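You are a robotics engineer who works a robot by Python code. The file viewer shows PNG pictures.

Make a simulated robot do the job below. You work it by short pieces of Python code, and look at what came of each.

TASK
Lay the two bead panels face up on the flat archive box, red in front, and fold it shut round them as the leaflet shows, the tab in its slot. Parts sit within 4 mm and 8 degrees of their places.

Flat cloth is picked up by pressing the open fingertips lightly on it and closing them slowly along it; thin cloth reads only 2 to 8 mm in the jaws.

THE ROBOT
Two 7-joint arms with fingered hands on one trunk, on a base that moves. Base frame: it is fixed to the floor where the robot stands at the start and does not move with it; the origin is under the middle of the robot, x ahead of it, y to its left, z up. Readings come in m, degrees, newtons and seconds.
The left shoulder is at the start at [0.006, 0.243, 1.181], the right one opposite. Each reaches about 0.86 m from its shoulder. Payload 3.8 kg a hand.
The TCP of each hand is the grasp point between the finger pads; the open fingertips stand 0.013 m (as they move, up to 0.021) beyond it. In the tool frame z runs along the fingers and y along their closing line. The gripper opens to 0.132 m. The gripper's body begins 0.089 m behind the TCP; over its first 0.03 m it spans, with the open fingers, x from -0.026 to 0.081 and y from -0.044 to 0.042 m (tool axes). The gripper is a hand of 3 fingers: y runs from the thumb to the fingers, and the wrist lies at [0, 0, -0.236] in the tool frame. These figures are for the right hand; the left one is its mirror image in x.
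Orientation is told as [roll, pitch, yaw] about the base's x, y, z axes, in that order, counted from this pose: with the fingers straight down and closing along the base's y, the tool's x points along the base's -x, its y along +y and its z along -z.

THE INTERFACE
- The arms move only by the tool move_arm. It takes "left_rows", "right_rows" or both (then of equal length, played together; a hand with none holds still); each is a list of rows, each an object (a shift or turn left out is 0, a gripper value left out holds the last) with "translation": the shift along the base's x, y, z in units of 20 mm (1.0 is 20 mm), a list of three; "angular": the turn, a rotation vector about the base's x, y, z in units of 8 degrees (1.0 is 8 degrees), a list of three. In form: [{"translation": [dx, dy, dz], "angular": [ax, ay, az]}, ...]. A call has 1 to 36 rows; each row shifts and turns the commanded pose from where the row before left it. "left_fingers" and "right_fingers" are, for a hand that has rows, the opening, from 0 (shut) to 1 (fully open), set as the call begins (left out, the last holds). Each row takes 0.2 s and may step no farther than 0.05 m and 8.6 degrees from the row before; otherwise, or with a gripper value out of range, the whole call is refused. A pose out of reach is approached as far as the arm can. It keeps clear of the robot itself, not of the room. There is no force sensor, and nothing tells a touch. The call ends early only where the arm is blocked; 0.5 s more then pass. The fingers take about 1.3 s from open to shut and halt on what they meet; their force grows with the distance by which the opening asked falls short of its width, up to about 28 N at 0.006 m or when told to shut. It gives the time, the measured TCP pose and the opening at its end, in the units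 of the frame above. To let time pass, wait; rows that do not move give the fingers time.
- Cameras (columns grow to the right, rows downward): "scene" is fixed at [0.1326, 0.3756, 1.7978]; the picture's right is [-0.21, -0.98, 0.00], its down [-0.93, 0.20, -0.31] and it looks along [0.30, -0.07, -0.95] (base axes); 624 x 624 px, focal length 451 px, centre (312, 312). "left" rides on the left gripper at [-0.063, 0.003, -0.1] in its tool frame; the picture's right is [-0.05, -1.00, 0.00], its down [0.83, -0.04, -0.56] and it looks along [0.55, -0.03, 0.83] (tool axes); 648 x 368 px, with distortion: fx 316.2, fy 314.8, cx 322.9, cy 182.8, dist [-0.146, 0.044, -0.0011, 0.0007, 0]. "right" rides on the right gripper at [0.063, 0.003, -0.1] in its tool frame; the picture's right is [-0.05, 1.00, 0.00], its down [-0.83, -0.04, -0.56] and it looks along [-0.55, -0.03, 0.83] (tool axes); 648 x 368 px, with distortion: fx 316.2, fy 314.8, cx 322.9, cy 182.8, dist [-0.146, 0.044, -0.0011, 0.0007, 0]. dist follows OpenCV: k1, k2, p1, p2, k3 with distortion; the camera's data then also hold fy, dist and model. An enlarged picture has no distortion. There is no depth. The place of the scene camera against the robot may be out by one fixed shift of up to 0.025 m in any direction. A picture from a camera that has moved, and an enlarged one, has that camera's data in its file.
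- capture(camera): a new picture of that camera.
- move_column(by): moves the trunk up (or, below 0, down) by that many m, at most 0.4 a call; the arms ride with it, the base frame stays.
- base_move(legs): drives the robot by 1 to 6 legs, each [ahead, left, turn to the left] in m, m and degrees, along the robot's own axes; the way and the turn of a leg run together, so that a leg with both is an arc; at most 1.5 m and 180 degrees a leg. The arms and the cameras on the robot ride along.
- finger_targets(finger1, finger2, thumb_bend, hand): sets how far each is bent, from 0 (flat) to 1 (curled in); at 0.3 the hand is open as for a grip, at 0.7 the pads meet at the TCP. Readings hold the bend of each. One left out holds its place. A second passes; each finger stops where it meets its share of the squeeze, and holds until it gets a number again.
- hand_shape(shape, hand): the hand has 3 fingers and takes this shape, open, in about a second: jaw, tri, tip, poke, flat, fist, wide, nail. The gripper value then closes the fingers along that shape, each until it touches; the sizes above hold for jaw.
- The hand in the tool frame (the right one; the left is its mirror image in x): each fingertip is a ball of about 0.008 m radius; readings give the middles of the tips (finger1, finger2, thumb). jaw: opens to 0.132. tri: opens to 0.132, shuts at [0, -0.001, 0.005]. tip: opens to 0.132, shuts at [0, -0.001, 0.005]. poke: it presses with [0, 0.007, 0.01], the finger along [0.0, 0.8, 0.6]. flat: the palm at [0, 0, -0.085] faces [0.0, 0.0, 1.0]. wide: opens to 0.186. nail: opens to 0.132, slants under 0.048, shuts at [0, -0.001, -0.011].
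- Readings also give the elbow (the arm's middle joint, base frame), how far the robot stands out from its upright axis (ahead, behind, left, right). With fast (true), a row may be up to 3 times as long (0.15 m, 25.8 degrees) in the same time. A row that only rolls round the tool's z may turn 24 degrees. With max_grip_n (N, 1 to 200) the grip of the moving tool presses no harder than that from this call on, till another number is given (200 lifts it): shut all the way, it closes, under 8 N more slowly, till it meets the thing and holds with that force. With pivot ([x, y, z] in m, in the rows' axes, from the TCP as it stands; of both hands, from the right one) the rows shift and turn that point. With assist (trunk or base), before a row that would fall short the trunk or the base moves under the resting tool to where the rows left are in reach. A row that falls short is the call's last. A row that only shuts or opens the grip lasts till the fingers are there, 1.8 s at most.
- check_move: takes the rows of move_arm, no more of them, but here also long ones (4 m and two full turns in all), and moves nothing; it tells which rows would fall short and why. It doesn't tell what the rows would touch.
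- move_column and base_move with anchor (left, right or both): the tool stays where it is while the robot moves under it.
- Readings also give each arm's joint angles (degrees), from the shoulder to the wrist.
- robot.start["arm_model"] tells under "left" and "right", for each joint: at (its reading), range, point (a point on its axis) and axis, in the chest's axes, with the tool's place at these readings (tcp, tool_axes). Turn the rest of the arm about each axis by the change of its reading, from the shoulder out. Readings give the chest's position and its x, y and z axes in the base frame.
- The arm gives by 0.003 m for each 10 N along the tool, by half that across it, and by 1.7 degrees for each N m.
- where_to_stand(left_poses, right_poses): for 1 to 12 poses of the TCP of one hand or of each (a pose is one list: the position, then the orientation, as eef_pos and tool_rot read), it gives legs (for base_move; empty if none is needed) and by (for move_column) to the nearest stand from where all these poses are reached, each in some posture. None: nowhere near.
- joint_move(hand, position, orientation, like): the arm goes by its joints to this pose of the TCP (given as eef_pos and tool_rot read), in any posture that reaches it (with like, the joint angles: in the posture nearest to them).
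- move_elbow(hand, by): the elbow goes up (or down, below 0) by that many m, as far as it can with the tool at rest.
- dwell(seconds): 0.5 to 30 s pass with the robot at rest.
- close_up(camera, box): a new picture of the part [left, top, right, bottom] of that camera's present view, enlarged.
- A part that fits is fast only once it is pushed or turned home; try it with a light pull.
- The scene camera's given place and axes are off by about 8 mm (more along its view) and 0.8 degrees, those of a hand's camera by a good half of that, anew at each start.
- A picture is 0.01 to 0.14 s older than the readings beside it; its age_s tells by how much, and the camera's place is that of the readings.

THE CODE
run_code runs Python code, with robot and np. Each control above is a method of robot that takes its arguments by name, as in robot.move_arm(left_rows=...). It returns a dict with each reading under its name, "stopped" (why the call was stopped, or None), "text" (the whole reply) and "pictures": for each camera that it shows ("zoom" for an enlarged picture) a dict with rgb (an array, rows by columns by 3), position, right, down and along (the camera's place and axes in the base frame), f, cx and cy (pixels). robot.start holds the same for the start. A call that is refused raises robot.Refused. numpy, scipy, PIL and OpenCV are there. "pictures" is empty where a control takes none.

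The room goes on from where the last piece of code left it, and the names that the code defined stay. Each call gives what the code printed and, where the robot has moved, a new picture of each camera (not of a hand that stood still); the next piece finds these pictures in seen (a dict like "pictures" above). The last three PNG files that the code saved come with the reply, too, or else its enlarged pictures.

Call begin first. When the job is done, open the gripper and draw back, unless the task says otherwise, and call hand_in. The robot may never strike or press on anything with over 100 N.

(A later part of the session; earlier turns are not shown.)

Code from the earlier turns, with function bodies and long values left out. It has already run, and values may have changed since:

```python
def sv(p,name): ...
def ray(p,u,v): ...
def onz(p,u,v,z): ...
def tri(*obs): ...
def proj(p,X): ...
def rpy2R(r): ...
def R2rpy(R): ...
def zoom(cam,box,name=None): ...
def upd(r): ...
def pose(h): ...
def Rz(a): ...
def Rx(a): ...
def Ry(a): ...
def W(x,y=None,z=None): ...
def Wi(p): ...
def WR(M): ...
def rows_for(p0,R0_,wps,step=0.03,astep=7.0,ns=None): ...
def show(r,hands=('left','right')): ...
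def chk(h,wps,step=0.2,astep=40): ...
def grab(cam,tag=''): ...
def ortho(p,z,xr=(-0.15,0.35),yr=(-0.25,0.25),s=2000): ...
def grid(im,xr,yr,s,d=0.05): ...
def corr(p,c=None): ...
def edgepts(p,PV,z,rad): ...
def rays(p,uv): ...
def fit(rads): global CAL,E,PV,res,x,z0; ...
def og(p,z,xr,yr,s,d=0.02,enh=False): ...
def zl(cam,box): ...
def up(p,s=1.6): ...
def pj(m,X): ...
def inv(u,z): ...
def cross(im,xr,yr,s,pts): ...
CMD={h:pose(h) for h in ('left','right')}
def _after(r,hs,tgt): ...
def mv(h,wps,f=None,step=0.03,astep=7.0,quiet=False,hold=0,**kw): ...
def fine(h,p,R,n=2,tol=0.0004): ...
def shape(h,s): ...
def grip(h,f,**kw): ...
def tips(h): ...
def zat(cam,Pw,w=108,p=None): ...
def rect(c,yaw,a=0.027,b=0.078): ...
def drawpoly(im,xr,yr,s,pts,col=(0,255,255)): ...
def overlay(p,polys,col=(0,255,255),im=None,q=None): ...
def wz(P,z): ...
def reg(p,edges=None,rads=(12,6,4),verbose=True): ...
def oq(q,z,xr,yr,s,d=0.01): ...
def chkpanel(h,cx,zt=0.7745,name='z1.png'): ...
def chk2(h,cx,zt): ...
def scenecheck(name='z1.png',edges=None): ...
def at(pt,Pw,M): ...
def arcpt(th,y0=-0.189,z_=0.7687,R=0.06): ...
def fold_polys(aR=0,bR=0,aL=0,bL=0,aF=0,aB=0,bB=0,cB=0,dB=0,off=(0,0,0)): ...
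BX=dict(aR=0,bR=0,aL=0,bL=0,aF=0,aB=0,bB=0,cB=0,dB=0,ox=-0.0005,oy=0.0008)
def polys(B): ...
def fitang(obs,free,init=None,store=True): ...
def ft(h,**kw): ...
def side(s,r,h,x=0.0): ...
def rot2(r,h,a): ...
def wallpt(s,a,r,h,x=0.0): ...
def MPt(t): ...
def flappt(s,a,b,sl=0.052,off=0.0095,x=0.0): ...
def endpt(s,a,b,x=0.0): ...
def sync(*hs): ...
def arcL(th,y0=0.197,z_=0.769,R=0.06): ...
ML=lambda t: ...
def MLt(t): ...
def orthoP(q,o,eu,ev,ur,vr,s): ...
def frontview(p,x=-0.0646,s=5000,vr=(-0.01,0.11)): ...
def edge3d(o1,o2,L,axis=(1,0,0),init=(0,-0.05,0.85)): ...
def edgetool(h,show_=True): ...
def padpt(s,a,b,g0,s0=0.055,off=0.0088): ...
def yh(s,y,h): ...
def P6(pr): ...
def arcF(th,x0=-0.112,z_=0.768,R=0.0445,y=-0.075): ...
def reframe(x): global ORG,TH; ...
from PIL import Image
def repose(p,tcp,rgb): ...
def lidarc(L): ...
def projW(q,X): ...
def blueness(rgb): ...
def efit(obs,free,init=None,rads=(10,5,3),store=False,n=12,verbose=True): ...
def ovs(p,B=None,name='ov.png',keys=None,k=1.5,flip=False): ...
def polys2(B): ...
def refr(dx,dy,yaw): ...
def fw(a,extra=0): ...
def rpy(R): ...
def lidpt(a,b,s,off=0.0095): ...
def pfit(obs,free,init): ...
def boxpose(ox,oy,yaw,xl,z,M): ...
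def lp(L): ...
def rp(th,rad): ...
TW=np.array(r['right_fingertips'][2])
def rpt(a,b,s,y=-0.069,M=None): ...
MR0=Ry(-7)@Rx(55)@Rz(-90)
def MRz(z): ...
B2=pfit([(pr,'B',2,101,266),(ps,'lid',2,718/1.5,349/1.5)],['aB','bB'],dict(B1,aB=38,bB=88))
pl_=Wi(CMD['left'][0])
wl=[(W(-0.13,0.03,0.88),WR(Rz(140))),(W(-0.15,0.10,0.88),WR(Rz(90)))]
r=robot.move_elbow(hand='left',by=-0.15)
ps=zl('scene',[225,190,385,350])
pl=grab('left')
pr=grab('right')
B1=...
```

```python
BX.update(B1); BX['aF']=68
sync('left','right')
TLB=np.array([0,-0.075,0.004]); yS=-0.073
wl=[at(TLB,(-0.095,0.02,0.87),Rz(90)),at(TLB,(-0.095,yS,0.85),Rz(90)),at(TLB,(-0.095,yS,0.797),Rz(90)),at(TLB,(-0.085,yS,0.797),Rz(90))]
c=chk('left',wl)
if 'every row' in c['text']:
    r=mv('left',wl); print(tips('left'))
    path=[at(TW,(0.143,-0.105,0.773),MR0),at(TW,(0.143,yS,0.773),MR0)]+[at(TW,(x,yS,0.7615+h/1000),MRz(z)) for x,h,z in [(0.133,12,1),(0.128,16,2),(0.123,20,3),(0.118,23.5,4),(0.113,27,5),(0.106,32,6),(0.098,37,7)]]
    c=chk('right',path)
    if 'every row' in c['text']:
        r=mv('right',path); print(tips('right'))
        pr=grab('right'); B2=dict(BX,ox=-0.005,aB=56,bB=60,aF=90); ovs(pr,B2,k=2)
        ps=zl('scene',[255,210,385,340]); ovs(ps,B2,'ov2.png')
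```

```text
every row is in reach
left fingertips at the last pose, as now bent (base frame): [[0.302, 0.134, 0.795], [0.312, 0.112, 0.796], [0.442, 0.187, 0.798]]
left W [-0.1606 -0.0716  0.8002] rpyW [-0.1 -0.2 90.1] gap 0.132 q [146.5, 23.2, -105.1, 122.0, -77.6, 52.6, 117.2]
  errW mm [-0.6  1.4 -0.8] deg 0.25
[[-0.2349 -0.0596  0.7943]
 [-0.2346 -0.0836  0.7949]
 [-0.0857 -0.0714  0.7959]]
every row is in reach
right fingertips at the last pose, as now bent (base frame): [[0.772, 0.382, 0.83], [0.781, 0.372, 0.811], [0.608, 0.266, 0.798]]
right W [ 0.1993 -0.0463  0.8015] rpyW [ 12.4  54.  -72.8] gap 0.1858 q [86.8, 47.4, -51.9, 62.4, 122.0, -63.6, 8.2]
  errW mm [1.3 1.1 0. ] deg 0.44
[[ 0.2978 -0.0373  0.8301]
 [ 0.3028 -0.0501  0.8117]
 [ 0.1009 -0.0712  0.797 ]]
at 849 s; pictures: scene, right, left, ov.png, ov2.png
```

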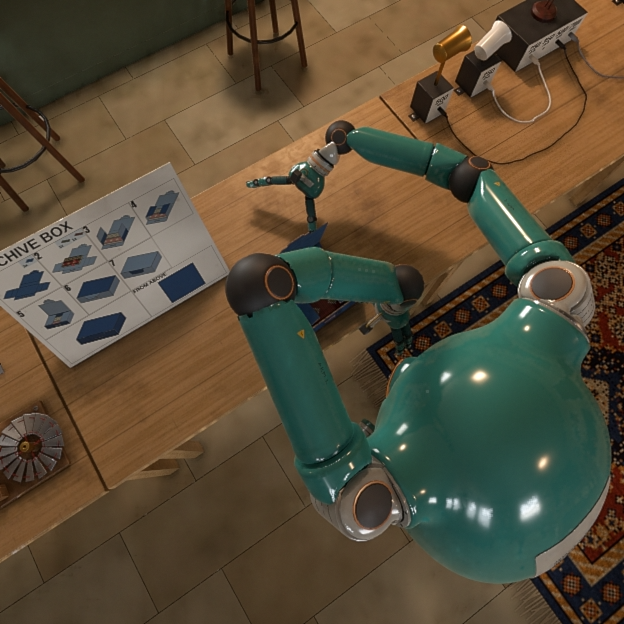

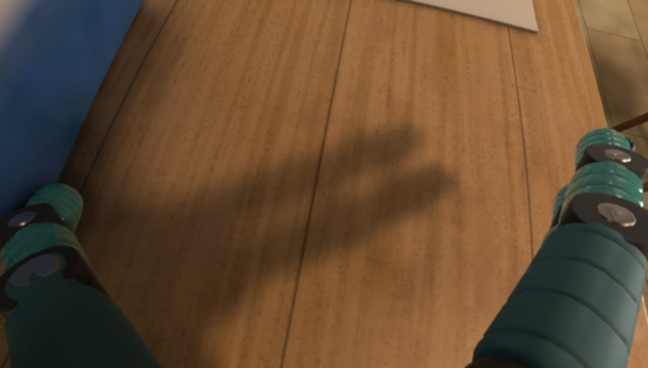

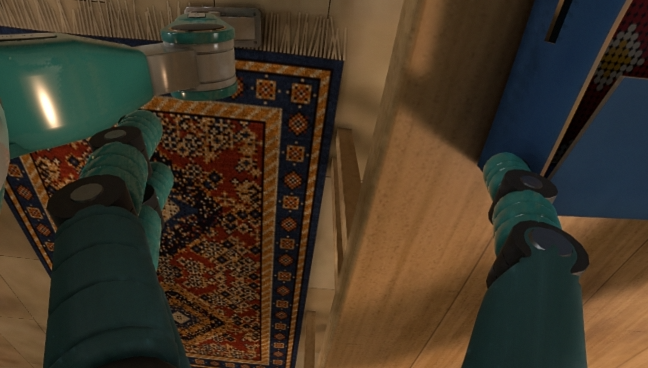

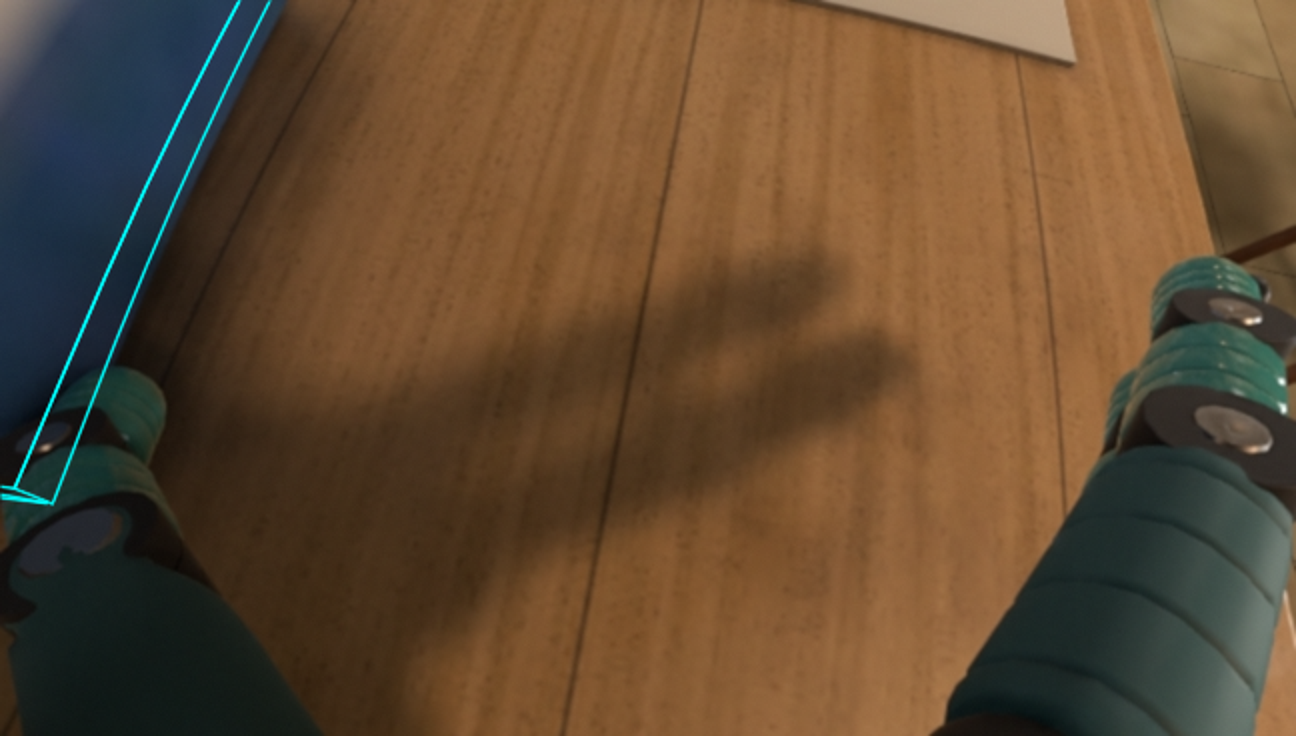

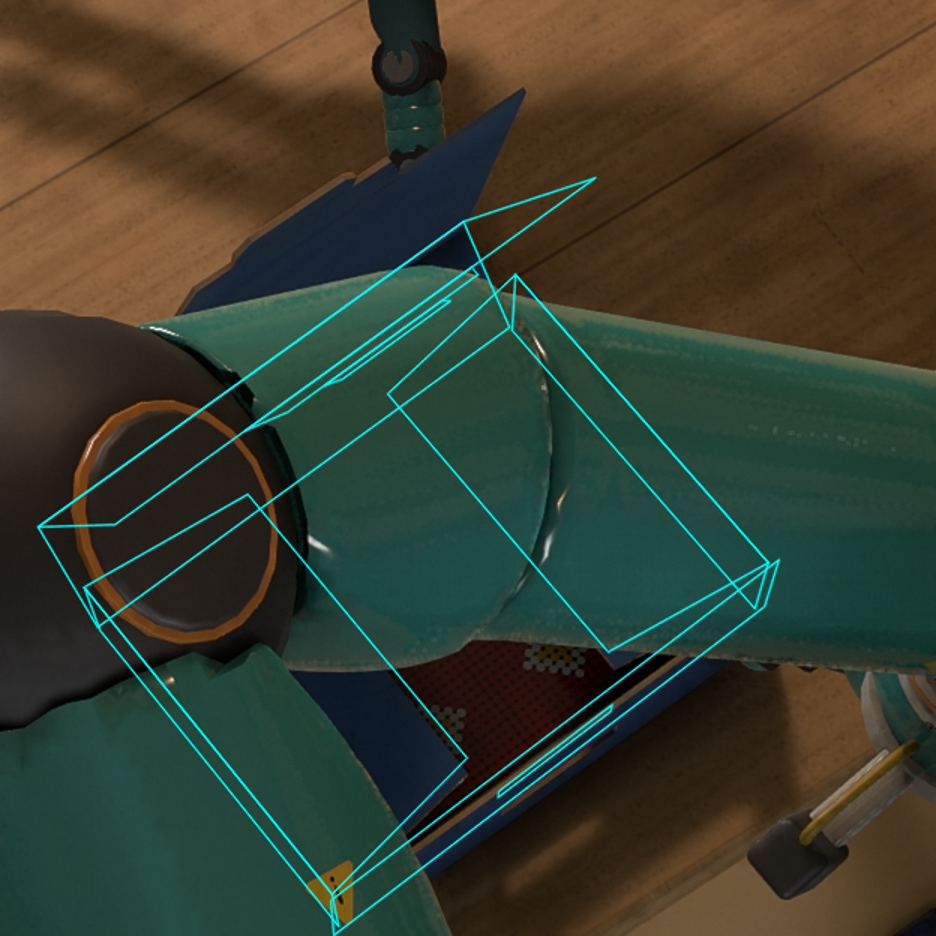

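```python
path=[at(TW,(x,yS,0.7615+h/1000),MRz(7)) for x,h in [(0.094,36),(0.088,38.5),(0.081,40.5),(0.074,41),(0.068,40)]]
r=mv('right',path); print(tips('right')); print(tips('left'))
pr=grab('right'); B2=dict(BX,ox=-0.011,aB=84,bB=62,aF=90); ovs(pr,B2,k=2)
ps=zl('scene',[255,210,385,340]); ovs(ps,B2,'ov2.png')
pl=grab('left'); ovs(pl,B2,'ov3.png',k=2,flip=True)
```

```text
right W [ 0.1699 -0.0472  0.8048] rpyW [ 12.2  54.1 -73.2] gap 0.1857 q [83.5, 52.0, -51.5, 73.7, 120.6, -59.6, 13.5]
  errW mm [1.9 0.2 0.3] deg 0.35
[[ 0.2685 -0.0386  0.8332]
 [ 0.2734 -0.0515  0.8148]
 [ 0.0714 -0.0713  0.8012]]
[[-0.2355 -0.0596  0.7944]
 [-0.2352 -0.0836  0.7949]
 [-0.0858 -0.072   0.7966]]
at 850 s; pictures: scene, right, ov.png, ov2.png, ov3.png
```

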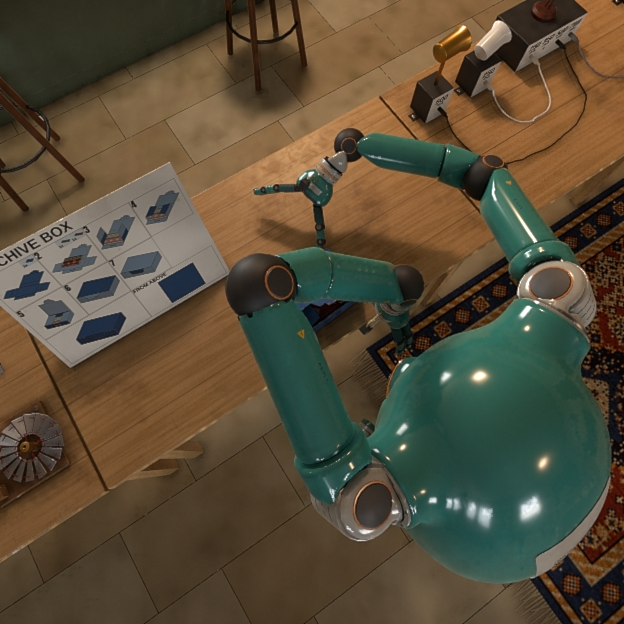

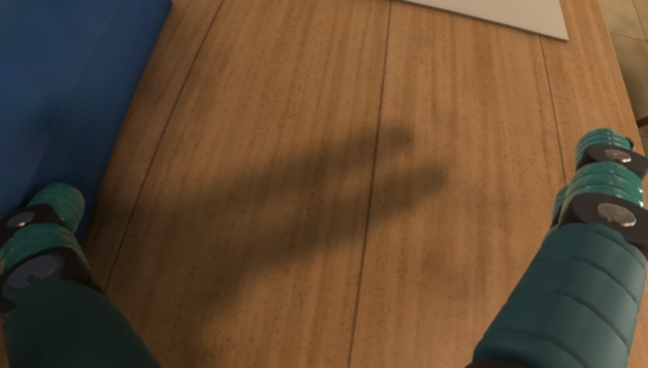

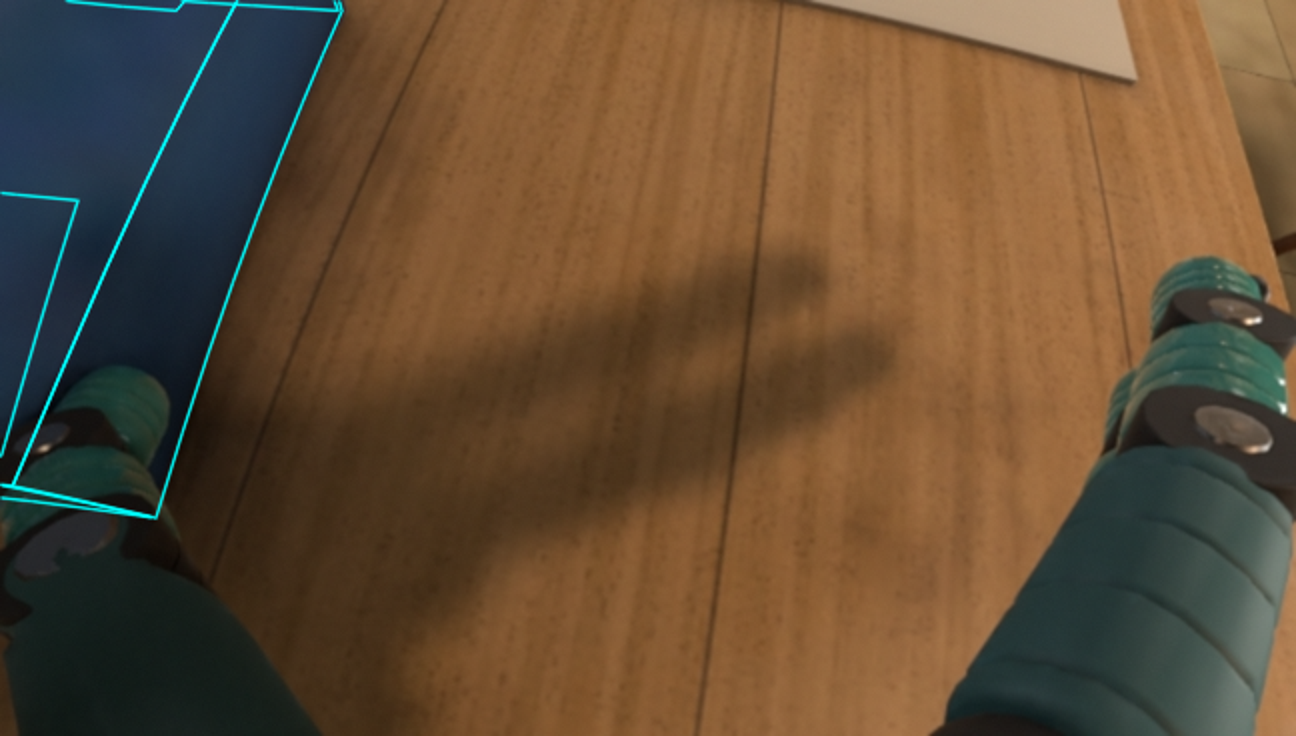

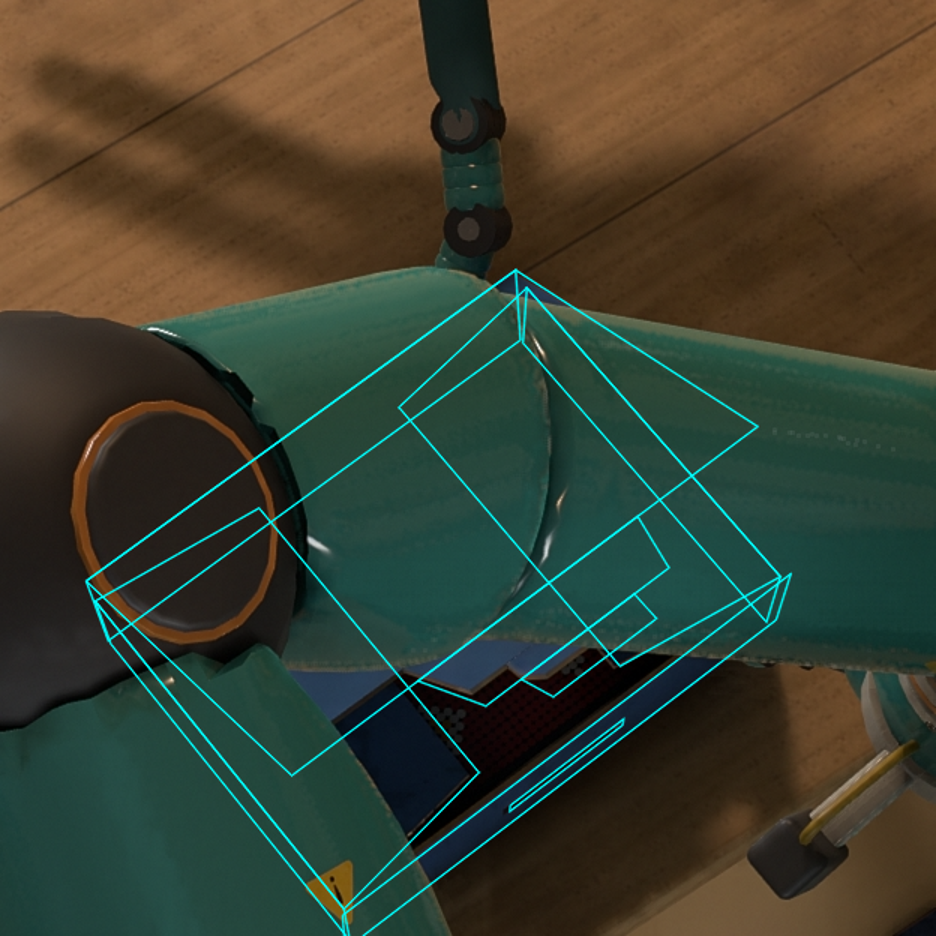

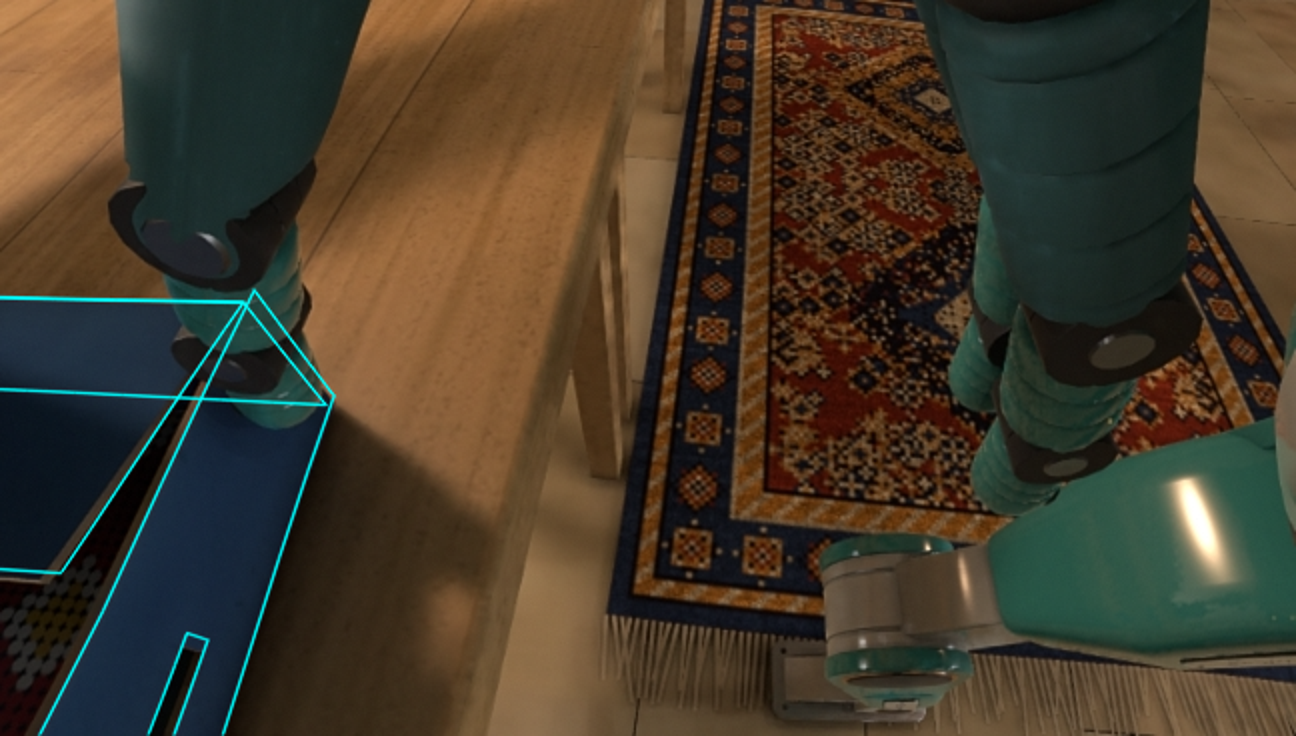

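```python
path=[at(TW,(x,yS,0.7615+h/1000),MRz(7)) for x,h in [(0.064,39.5),(0.0595,39.5)]]
r=mv('right',path); print(tips('right')); print(tips('left'))
r=robot.dwell(seconds=15); upd(r); print(tips('right')); print(tips('left'))
pr=grab('right'); B2=dict(BX,ox=-0.011,aB=90,bB=60,aF=90); ovs(pr,B2,k=2)
ps=zl('scene',[275,230,385,340]); ovs(ps,B2,'ov2.png')
```

```text
right W [ 0.1622 -0.0478  0.8047] rpyW [ 12.4  54.3 -73.1] gap 0.1857 q [83.2, 53.4, -52.8, 76.2, 121.5, -57.9, 13.9]
  errW mm [ 2.7 -0.4  0.7] deg 0.31
[[ 0.2608 -0.0394  0.8332]
 [ 0.2657 -0.0522  0.8147]
 [ 0.0637 -0.0718  0.8009]]
[[-0.2355 -0.0608  0.7958]
 [-0.2351 -0.0848  0.7964]
 [-0.0872 -0.0733  0.7969]]
[[ 0.2597 -0.0386  0.8334]
 [ 0.2647 -0.0514  0.8149]
 [ 0.0643 -0.0705  0.8005]]
[[-0.2353 -0.0608  0.7957]
 [-0.2349 -0.0848  0.7963]
 [-0.0874 -0.0718  0.7979]]
at 866 s; pictures: scene, right, ov.png, ov2.png
```

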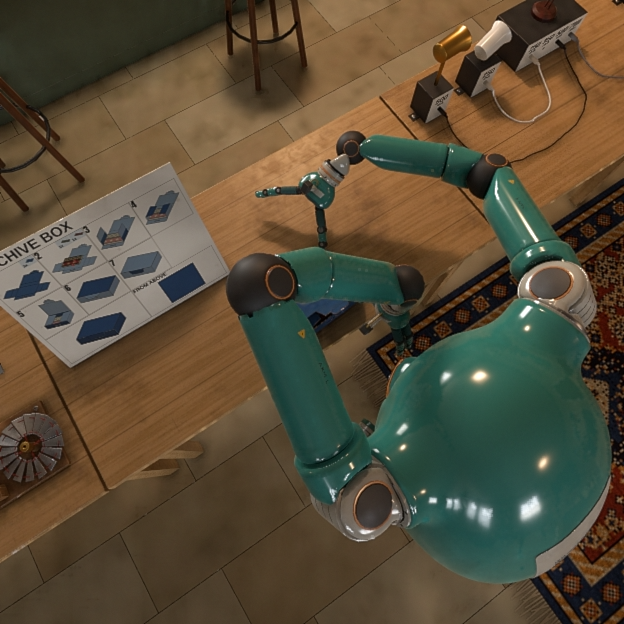

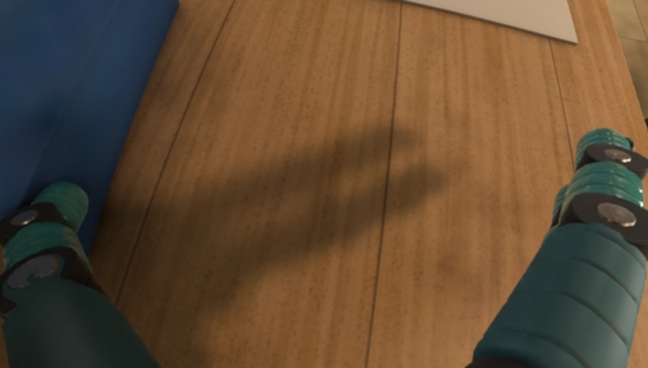

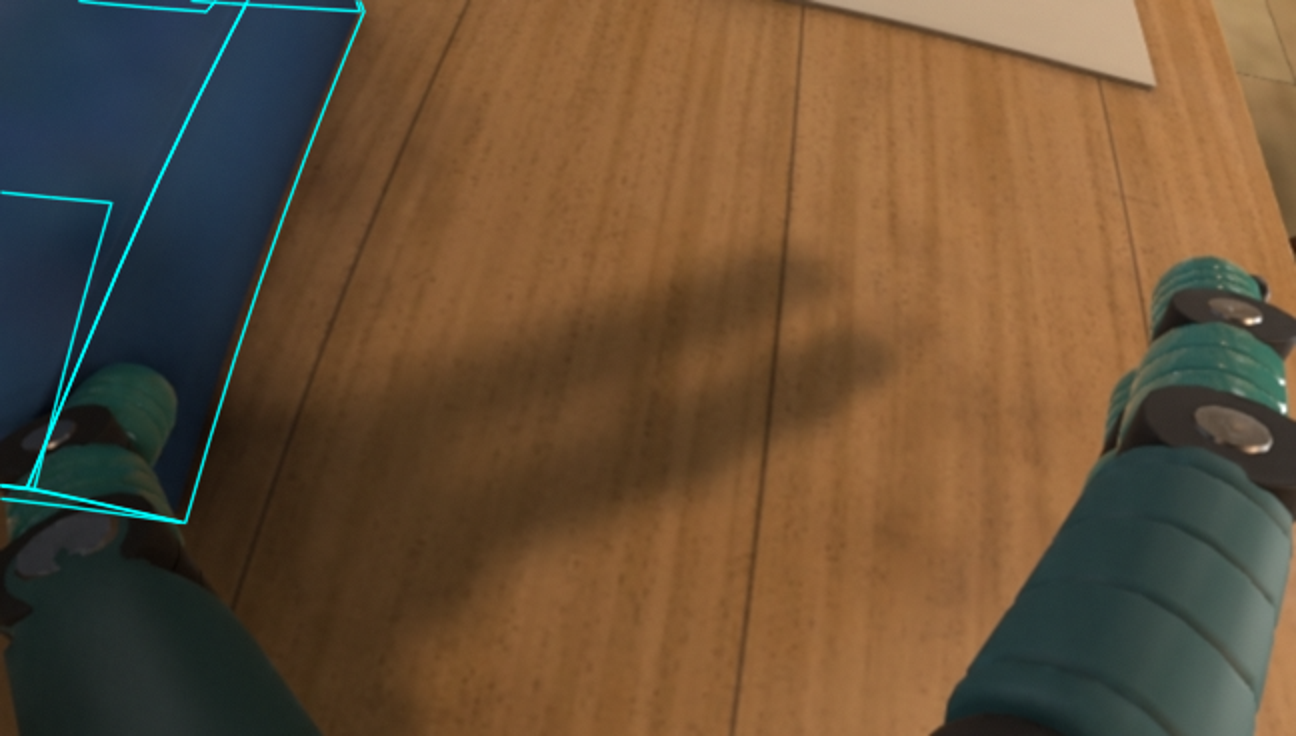

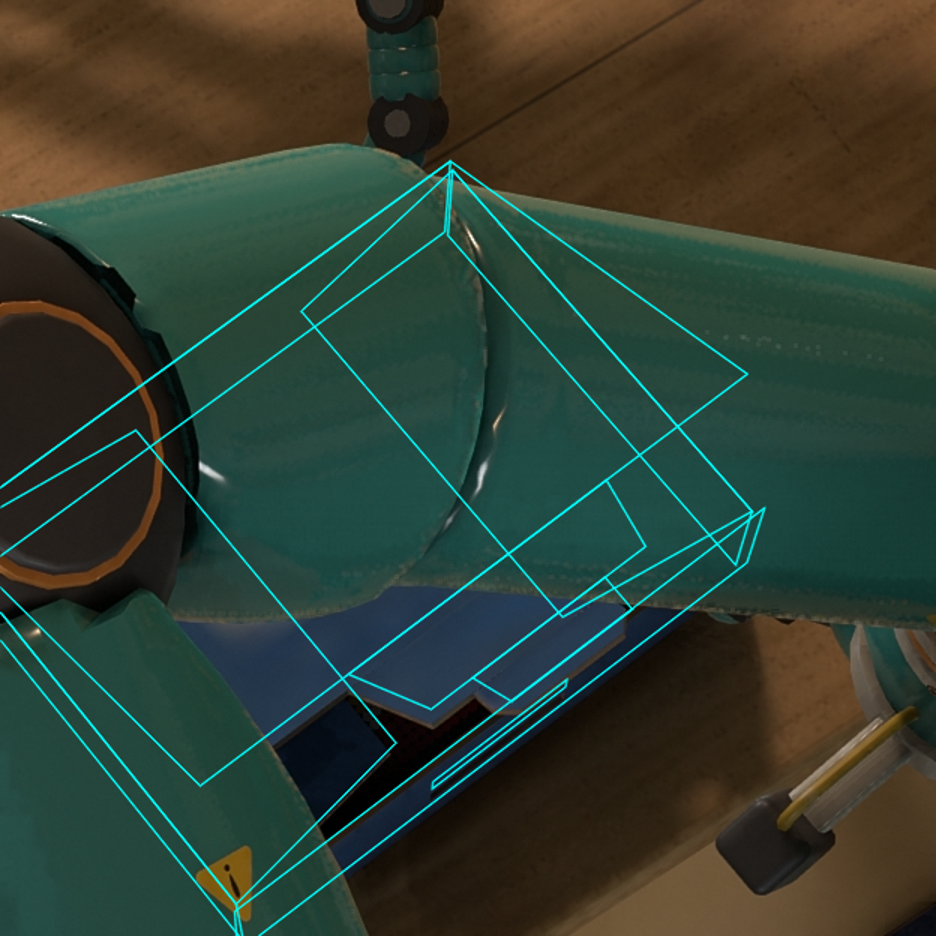

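```python
path=[at(TW,(x,yS,0.7615+h/1000),MRz(7)) for x,h in [(0.068,39.5),(0.078,39),(0.090,38),(0.104,37),(0.115,37)]]+[at(TW,(0.12,-0.13,0.82),MRz(5)),at(TW,(0.10,-0.17,0.88),Rx(30)@Rz(-90))]
r=mv('right',path)
r=mv('left',[at(TLB,(-0.095,yS,0.797),Rz(90)),at(TLB,(-0.105,yS,0.80),Rz(90)),at(TLB,(-0.11,yS,0.87),Rz(90)),at(TLB,(-0.10,0.06,0.92),Rz(90)),(W(-0.08,0.22,0.92),WR(Rz(90)))])
ps=zl('scene',[245,215,385,355])
B1=efit([(ps,[('lid',1,2),('lid',3,0,0.05,0.9),('lid',0,1),('lid',2,3,0.03,0.22),('F',2,3),('Rf',0,1,0.1,0.5)])],['ox','oy','yaw','aB','bB','aF'],init=dict(BX,ox=-0.002,aB=68,bB=60,aF=68),rads=(16,8,4))
ovs(ps,B1)
```

```text
right W [ 0.2024 -0.1614  0.8652] rpyW [  0.2  29.9 -89.9] gap 0.186 q [100.7, 60.9, -61.0, 69.5, 111.0, -77.8, 31.6]
  errW mm [ 0.4  0.6 -0.6] deg 0.2
!! None ["left hand out of reach, approached as far as the arm can: row 7 (row 7: the arm would meet the robot's body; short by 0.008 m and 0.0 degrees)"]
left W [-0.1821 -0.0265  0.8907] rpyW [-0.2 -0.1 89.9] gap 0.1306 q [152.7, 37.8, -95.4, 132.4, -66.6, 60.5, 114.0]
  errW mm [-102.1 -246.5  -29.3] deg 0.24
efit 36 {'ox': -20.94, 'oy': -5.6, 'yaw': 3.06, 'aB': 36.58, 'bB': 95.01, 'aF': 87.94} med mm 0.16
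at 871 s; pictures: scene, right, left, ov.png
```

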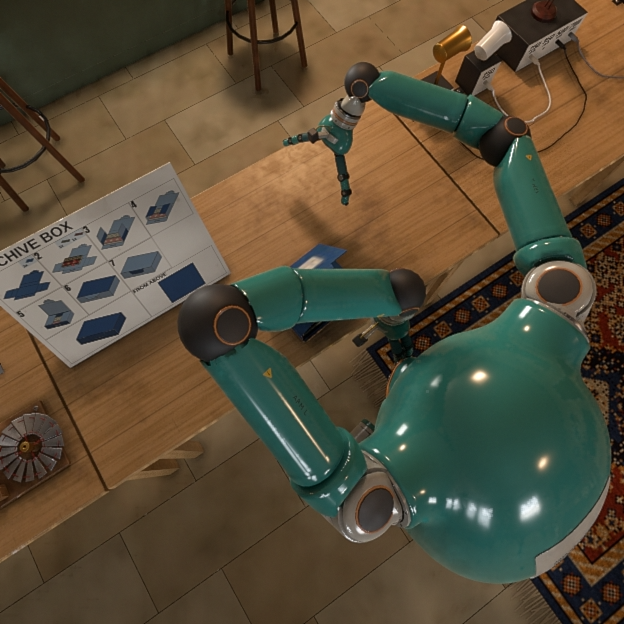

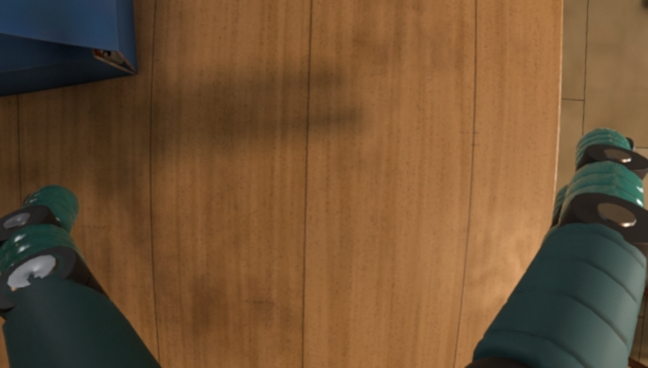

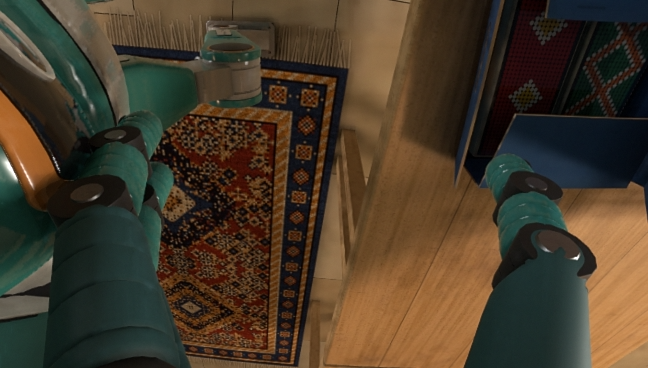

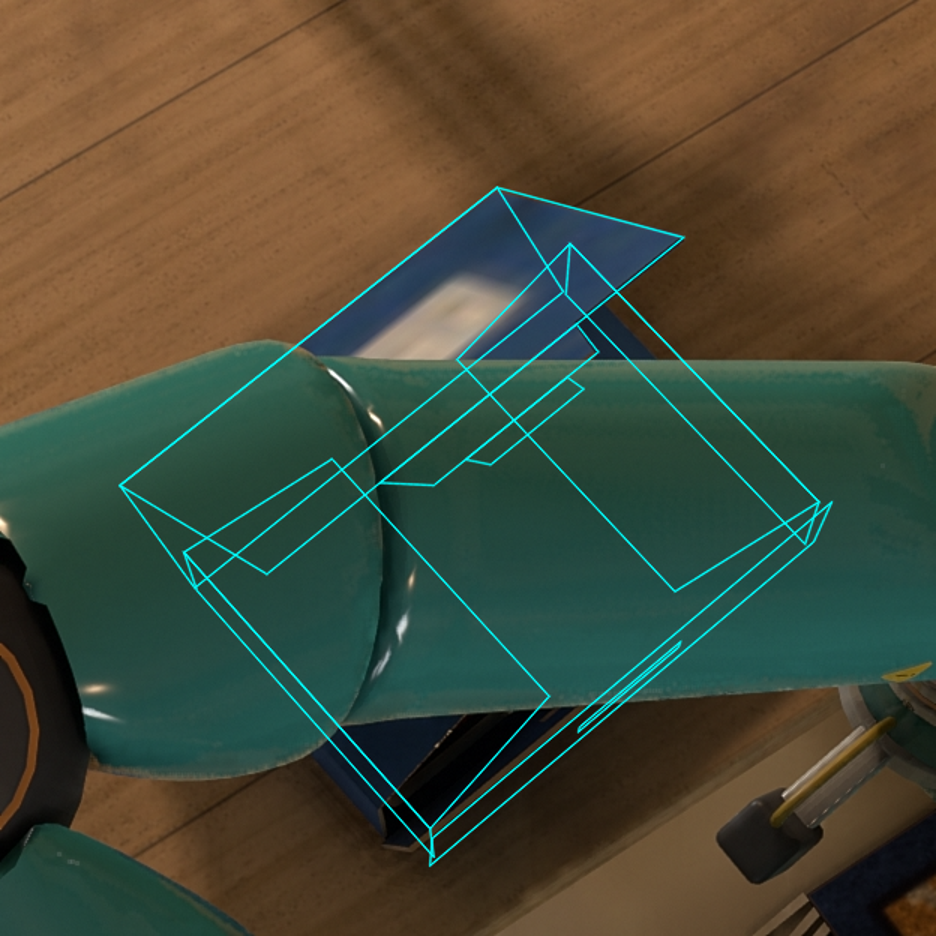

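```python
sync('left')
wl=[(W(-0.15,-0.02,0.885),WR(Rz(90))),(W(-0.14,0.10,0.885),WR(Rz(90))),(W(-0.10,0.24,0.90),WR(Rz(100)))]
c=chk('left',wl)
if 'every row' in c['text']:
    r=mv('left',wl)
    r=mv('right',[(W(0.10,-0.24,0.90),WR(Rz(-60))),(W(0.05,-0.25,0.90),WR(Rz(0)))])
    grip('right',1.0); shape('right','jaw')
    r=robot.base_move(legs=[[-0.06,0,0]]); upd(r)
    r=robot.move_column(by=0.08); upd(r); sync('left','right')
    print(r['robot x, y, heading'], r['trunk travel left (down, up)'], Wi(np.array(r['chest position'])), r['left_joint angles'], r['right_joint angles'])
    ps=zl('scene',[245,215,385,355])
    B1=efit([(ps,[('lid',1,2),('lid',3,0,0.05,0.9),('lid',0,1),('lid',2,3,0.03,0.22),('F',2,3),('F',1,2),('Rf',0,1,0.1,0.5),('Lw',0,1)])],['ox','oy','yaw','aB','bB','aF'],init=dict(BX,ox=-0.002,aB=68,bB=60,aF=68),rads=(16,8,4))
    ovs(ps,B1)
```

```text
every row is in reach
left fingertips at the last pose, as now bent (base frame): [[0.228, 0.43, 0.895], [0.242, 0.41, 0.896], [0.356, 0.506, 0.896]]
left W [-0.1005  0.2397  0.8984] rpyW [  0.   -0.2 100.1] gap 0.1306 q [145.7, 95.4, -107.9, 139.2, -72.9, 78.4, 75.3]
  errW mm [-0.5 -0.3 -1.6] deg 0.22
right W [ 0.0512 -0.2487  0.8997] rpyW [ 0.  -0.6  0.4] gap 0.186 q [104.8, 80.5, -62.9, 112.1, 99.2, -94.0, -30.5]
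  errW mm [ 1.2  1.3 -0.3] deg 0.72
right gap 0.186 bend [0.02, 0.01, 0.0] tips [[0.0111, 0.1017, -0.0119], [-0.0119, 0.1027, -0.012], [0.0003, -0.1023, -0.0164]]
[0.046, 0.0476, 27.9] [-0.443, 0.039] [-0.4886 -0.0255  1.1469] [92.1, 86.9, -62.3, 132.9, -77.2, 88.9, 75.8] [80.8, 67.1, -45.1, 104.0, 89.9, -104.5, -33.7]
efit 90 {'ox': -4.46, 'oy': 2.43, 'yaw': 2.67, 'aB': 71.28, 'bB': 59.58, 'aF': 70.58} med mm 0.22
at 882 s; pictures: scene, right, left, ov.png
```

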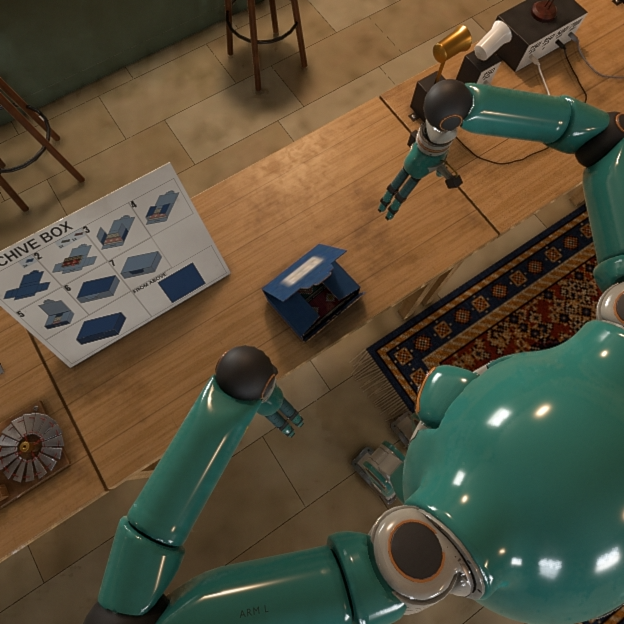

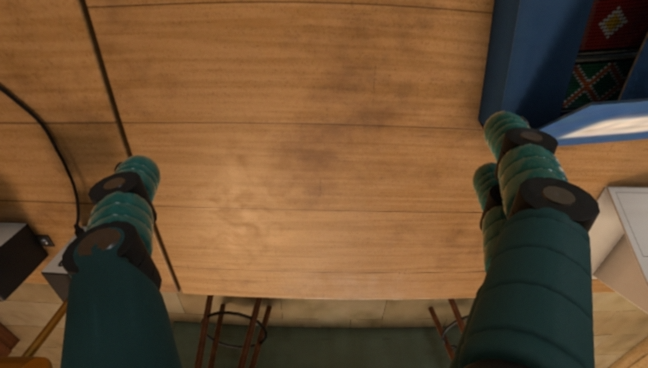

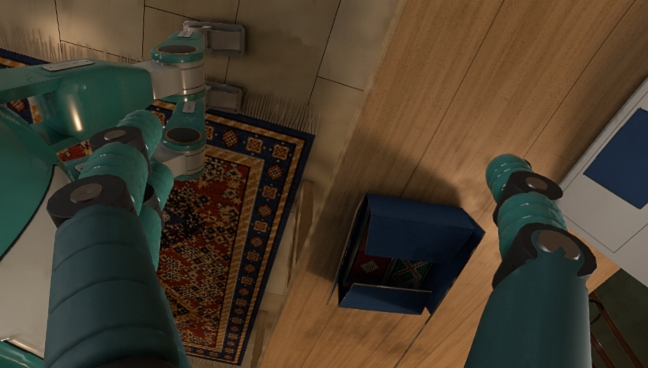

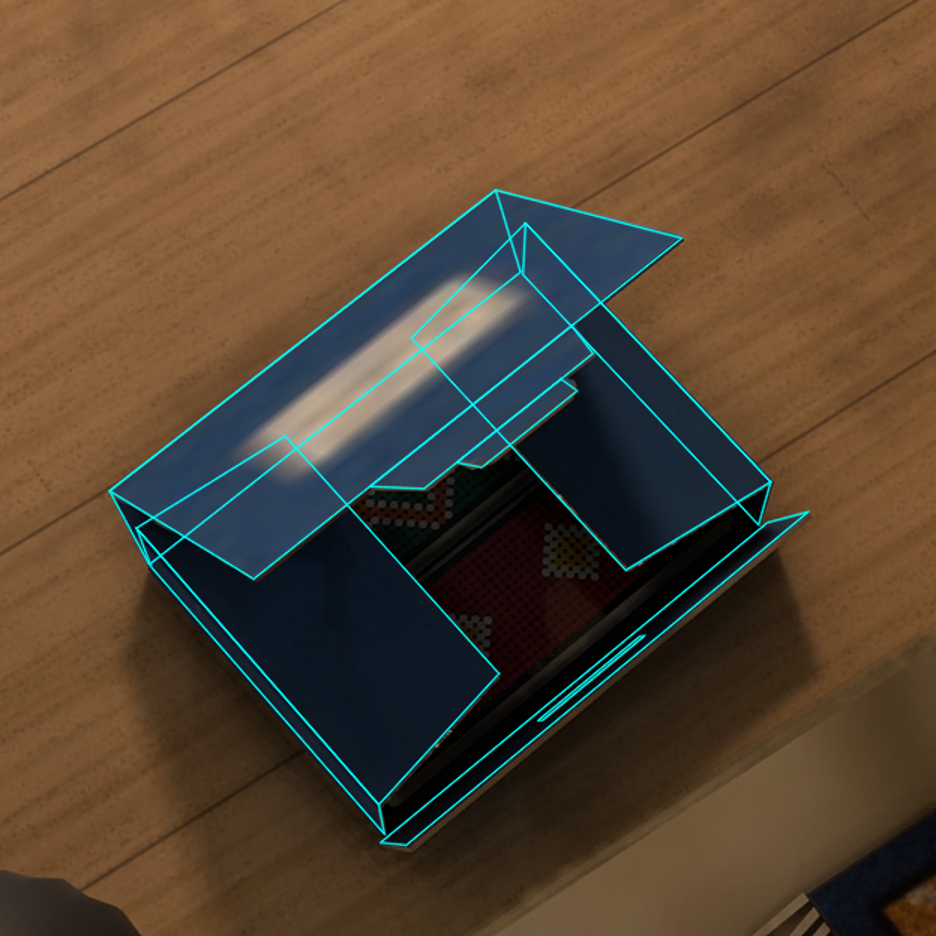

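```python
refr(-0.0052,0.0024,2.6); BX.update(aB=71,bB=59.6,aF=69)
wr=[(W(-0.08,-0.16,0.92),WR(Rz(0))),(W(-0.125,0,0.86),WR(Ry(-5))),(W(-0.115,0,0.83),WR(Ry(-5)))]
c=chk('right',wr); r=mv('right',wr)
pf=zl('right',[110,110,540,352])
B1=efit([(pf,[('F',0,1,0.15,0.85),('Rf',2,3,0.3,0.9),('Lf',2,3,0.3,0.9),('Rf',3,0,0.1,0.7),('Lf',3,0,0.1,0.7)])],['ox','oy','yaw'])
def bright(p,g=0.55):
    q=dict(p); q['rgb']=(255*(p['rgb']/255.)**g).astype(np.uint8); return q
im=overlay(bright(pf),[polys2(B1)[k] for k in ('F','slot','Rf','Lf')])
pan=[np.array([[cx_-0.028,-0.079,0.774],[cx_+0.028,-0.079,0.774],[cx_+0.028,0.079,0.774],[cx_-0.028,0.079,0.774]]) for cx_ in (-0.03,0.03)]+[np.array([[-0.058,0,0.774],[0.058,0,0.774]])]
Rr=Rz(B1['yaw']); pan=[v@Rr.T+np.array([B1['ox'],B1['oy'],0]) for v in pan]
im=overlay(pf,pan,col=(255,255,0),im=im)
Image.fromarray(im[::-1,::-1].copy()).resize((1296,int(1296*im.shape[0]/im.shape[1]))).save('ov.png')
```

```text
ORG [0.482  0.2891 0.    ] TH 27.89894217470634
every row is in reach
right fingertips at the last pose, as now bent (base frame): [[0.335, 0.296, 0.826], [0.356, 0.307, 0.828], [0.415, 0.17, 0.828]]
right W [-0.1136  0.0011  0.831 ] rpyW [ 0.  -5.1 -0.1] gap 0.132 q [81.4, 30.1, -67.8, 110.7, 66.1, -96.4, 3.6]
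  errW mm [1.4 1.1 1. ] deg 0.14
efit 60 {'ox': 1.16, 'oy': -1.99, 'yaw': 0.14} med mm 1.14
at 885 s; pictures: scene, right, ov.png
```

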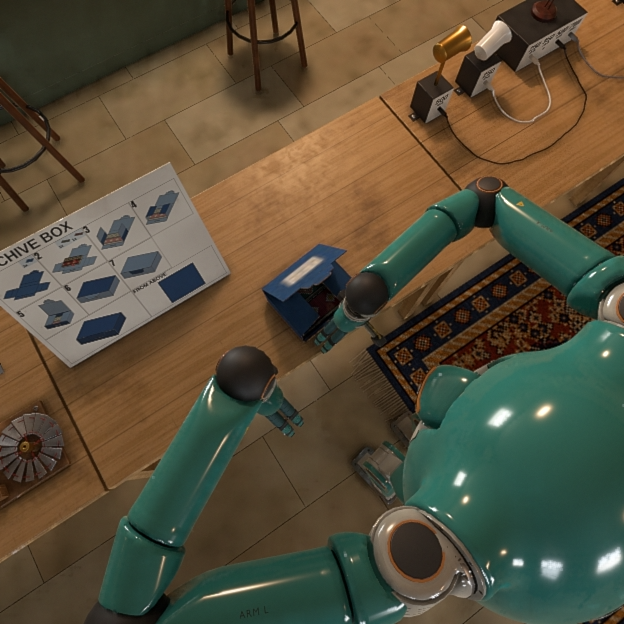

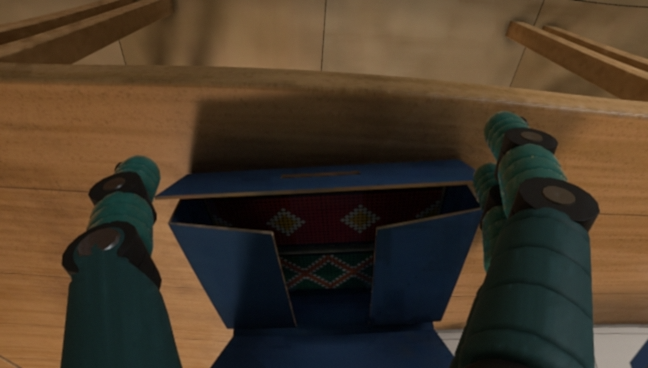

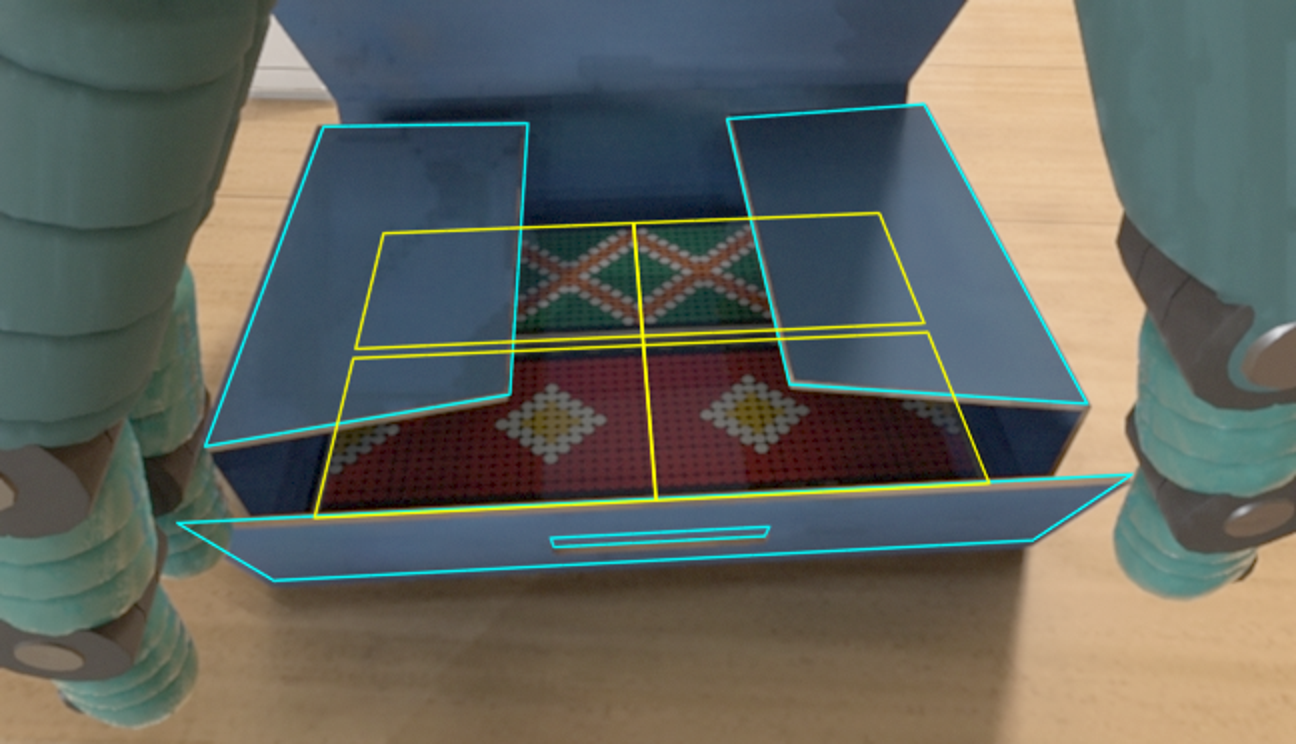

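```python
refr(0.0005,-0.001,0.0)
MS=Rx(25)@Rz(90)
wr=[(W(-0.13,0,0.88),WR(Rz(0))),(W(-0.10,-0.17,0.89),WR(Rz(40))),(W(-0.05,-0.19,0.83),WR(MS))]
c=chk('right',wr); r=mv('right',wr)
ML0=Rz(-4.6)
def lpt(a,b,s,dz=0):
    x,z=lidpt(a,b,s); return (W(x+0.006,0,z+0.005+dz),WR(ML0))
wl=[(W(-0.08,0.20,0.98),WR(Rz(50))),(W(0.03,0.08,0.98),WR(Rz(10))),(W(0.055,0,0.95),WR(ML0)),lpt(68,56,0.088)]
c=chk('left',wl+[lpt(91,89,0.085)])
if 'every row' in c['text']:
    r=mv('left',wl)
    r=mv('left',[lpt(71+20*t,59.6+28.5*t,0.086) for t in np.linspace(0,0.94,9)]); print(tips('left'))
    pr=grab('right'); ovs(pr,dict(BX,aB=89,bB=87),k=2,flip=True)
```

```text
ORG [0.4829 0.2884 0.    ] TH 27.89894217470634
every row is in reach
right fingertips at the last pose, as now bent (base frame): [[0.465, 0.054, 0.822], [0.455, 0.073, 0.832], [0.592, 0.133, 0.827]]
right W [-0.0494 -0.1903  0.8317] rpyW [  0.2 -25.4  89.9] gap 0.132 q [62.2, 70.4, -53.2, 108.8, 94.4, -65.0, -133.8]
  errW mm [ 0.6 -0.3  1.7] deg 0.44
every row is in reach
left fingertips at the last pose, as now bent (base frame): [[0.452, 0.355, 0.817], [0.43, 0.345, 0.818], [0.5, 0.213, 0.819]]
left W [ 0.0471 -0.0004  0.8889] rpyW [ 0.   0.2 -4.5] gap 0.1306 q [98.2, 28.2, -70.3, 70.2, -95.5, 90.0, -32.6]
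  errW mm [-1.2 -0.4  0.6] deg 0.22
left W [-0.0149  0.0015  0.8295] rpyW [ 0.1  0.2 -4.4] gap 0.1305 q [91.3, 31.2, -73.5, 86.2, -100.4, 85.8, -20.8]
  errW mm [-1.9  1.5  0.8] deg 0.3
[[ 0.0028  0.0747  0.8238]
 [-0.0211  0.0762  0.8246]
 [-0.0209 -0.0735  0.8252]]
at 895 s; pictures: scene, right, left, ov.png
```

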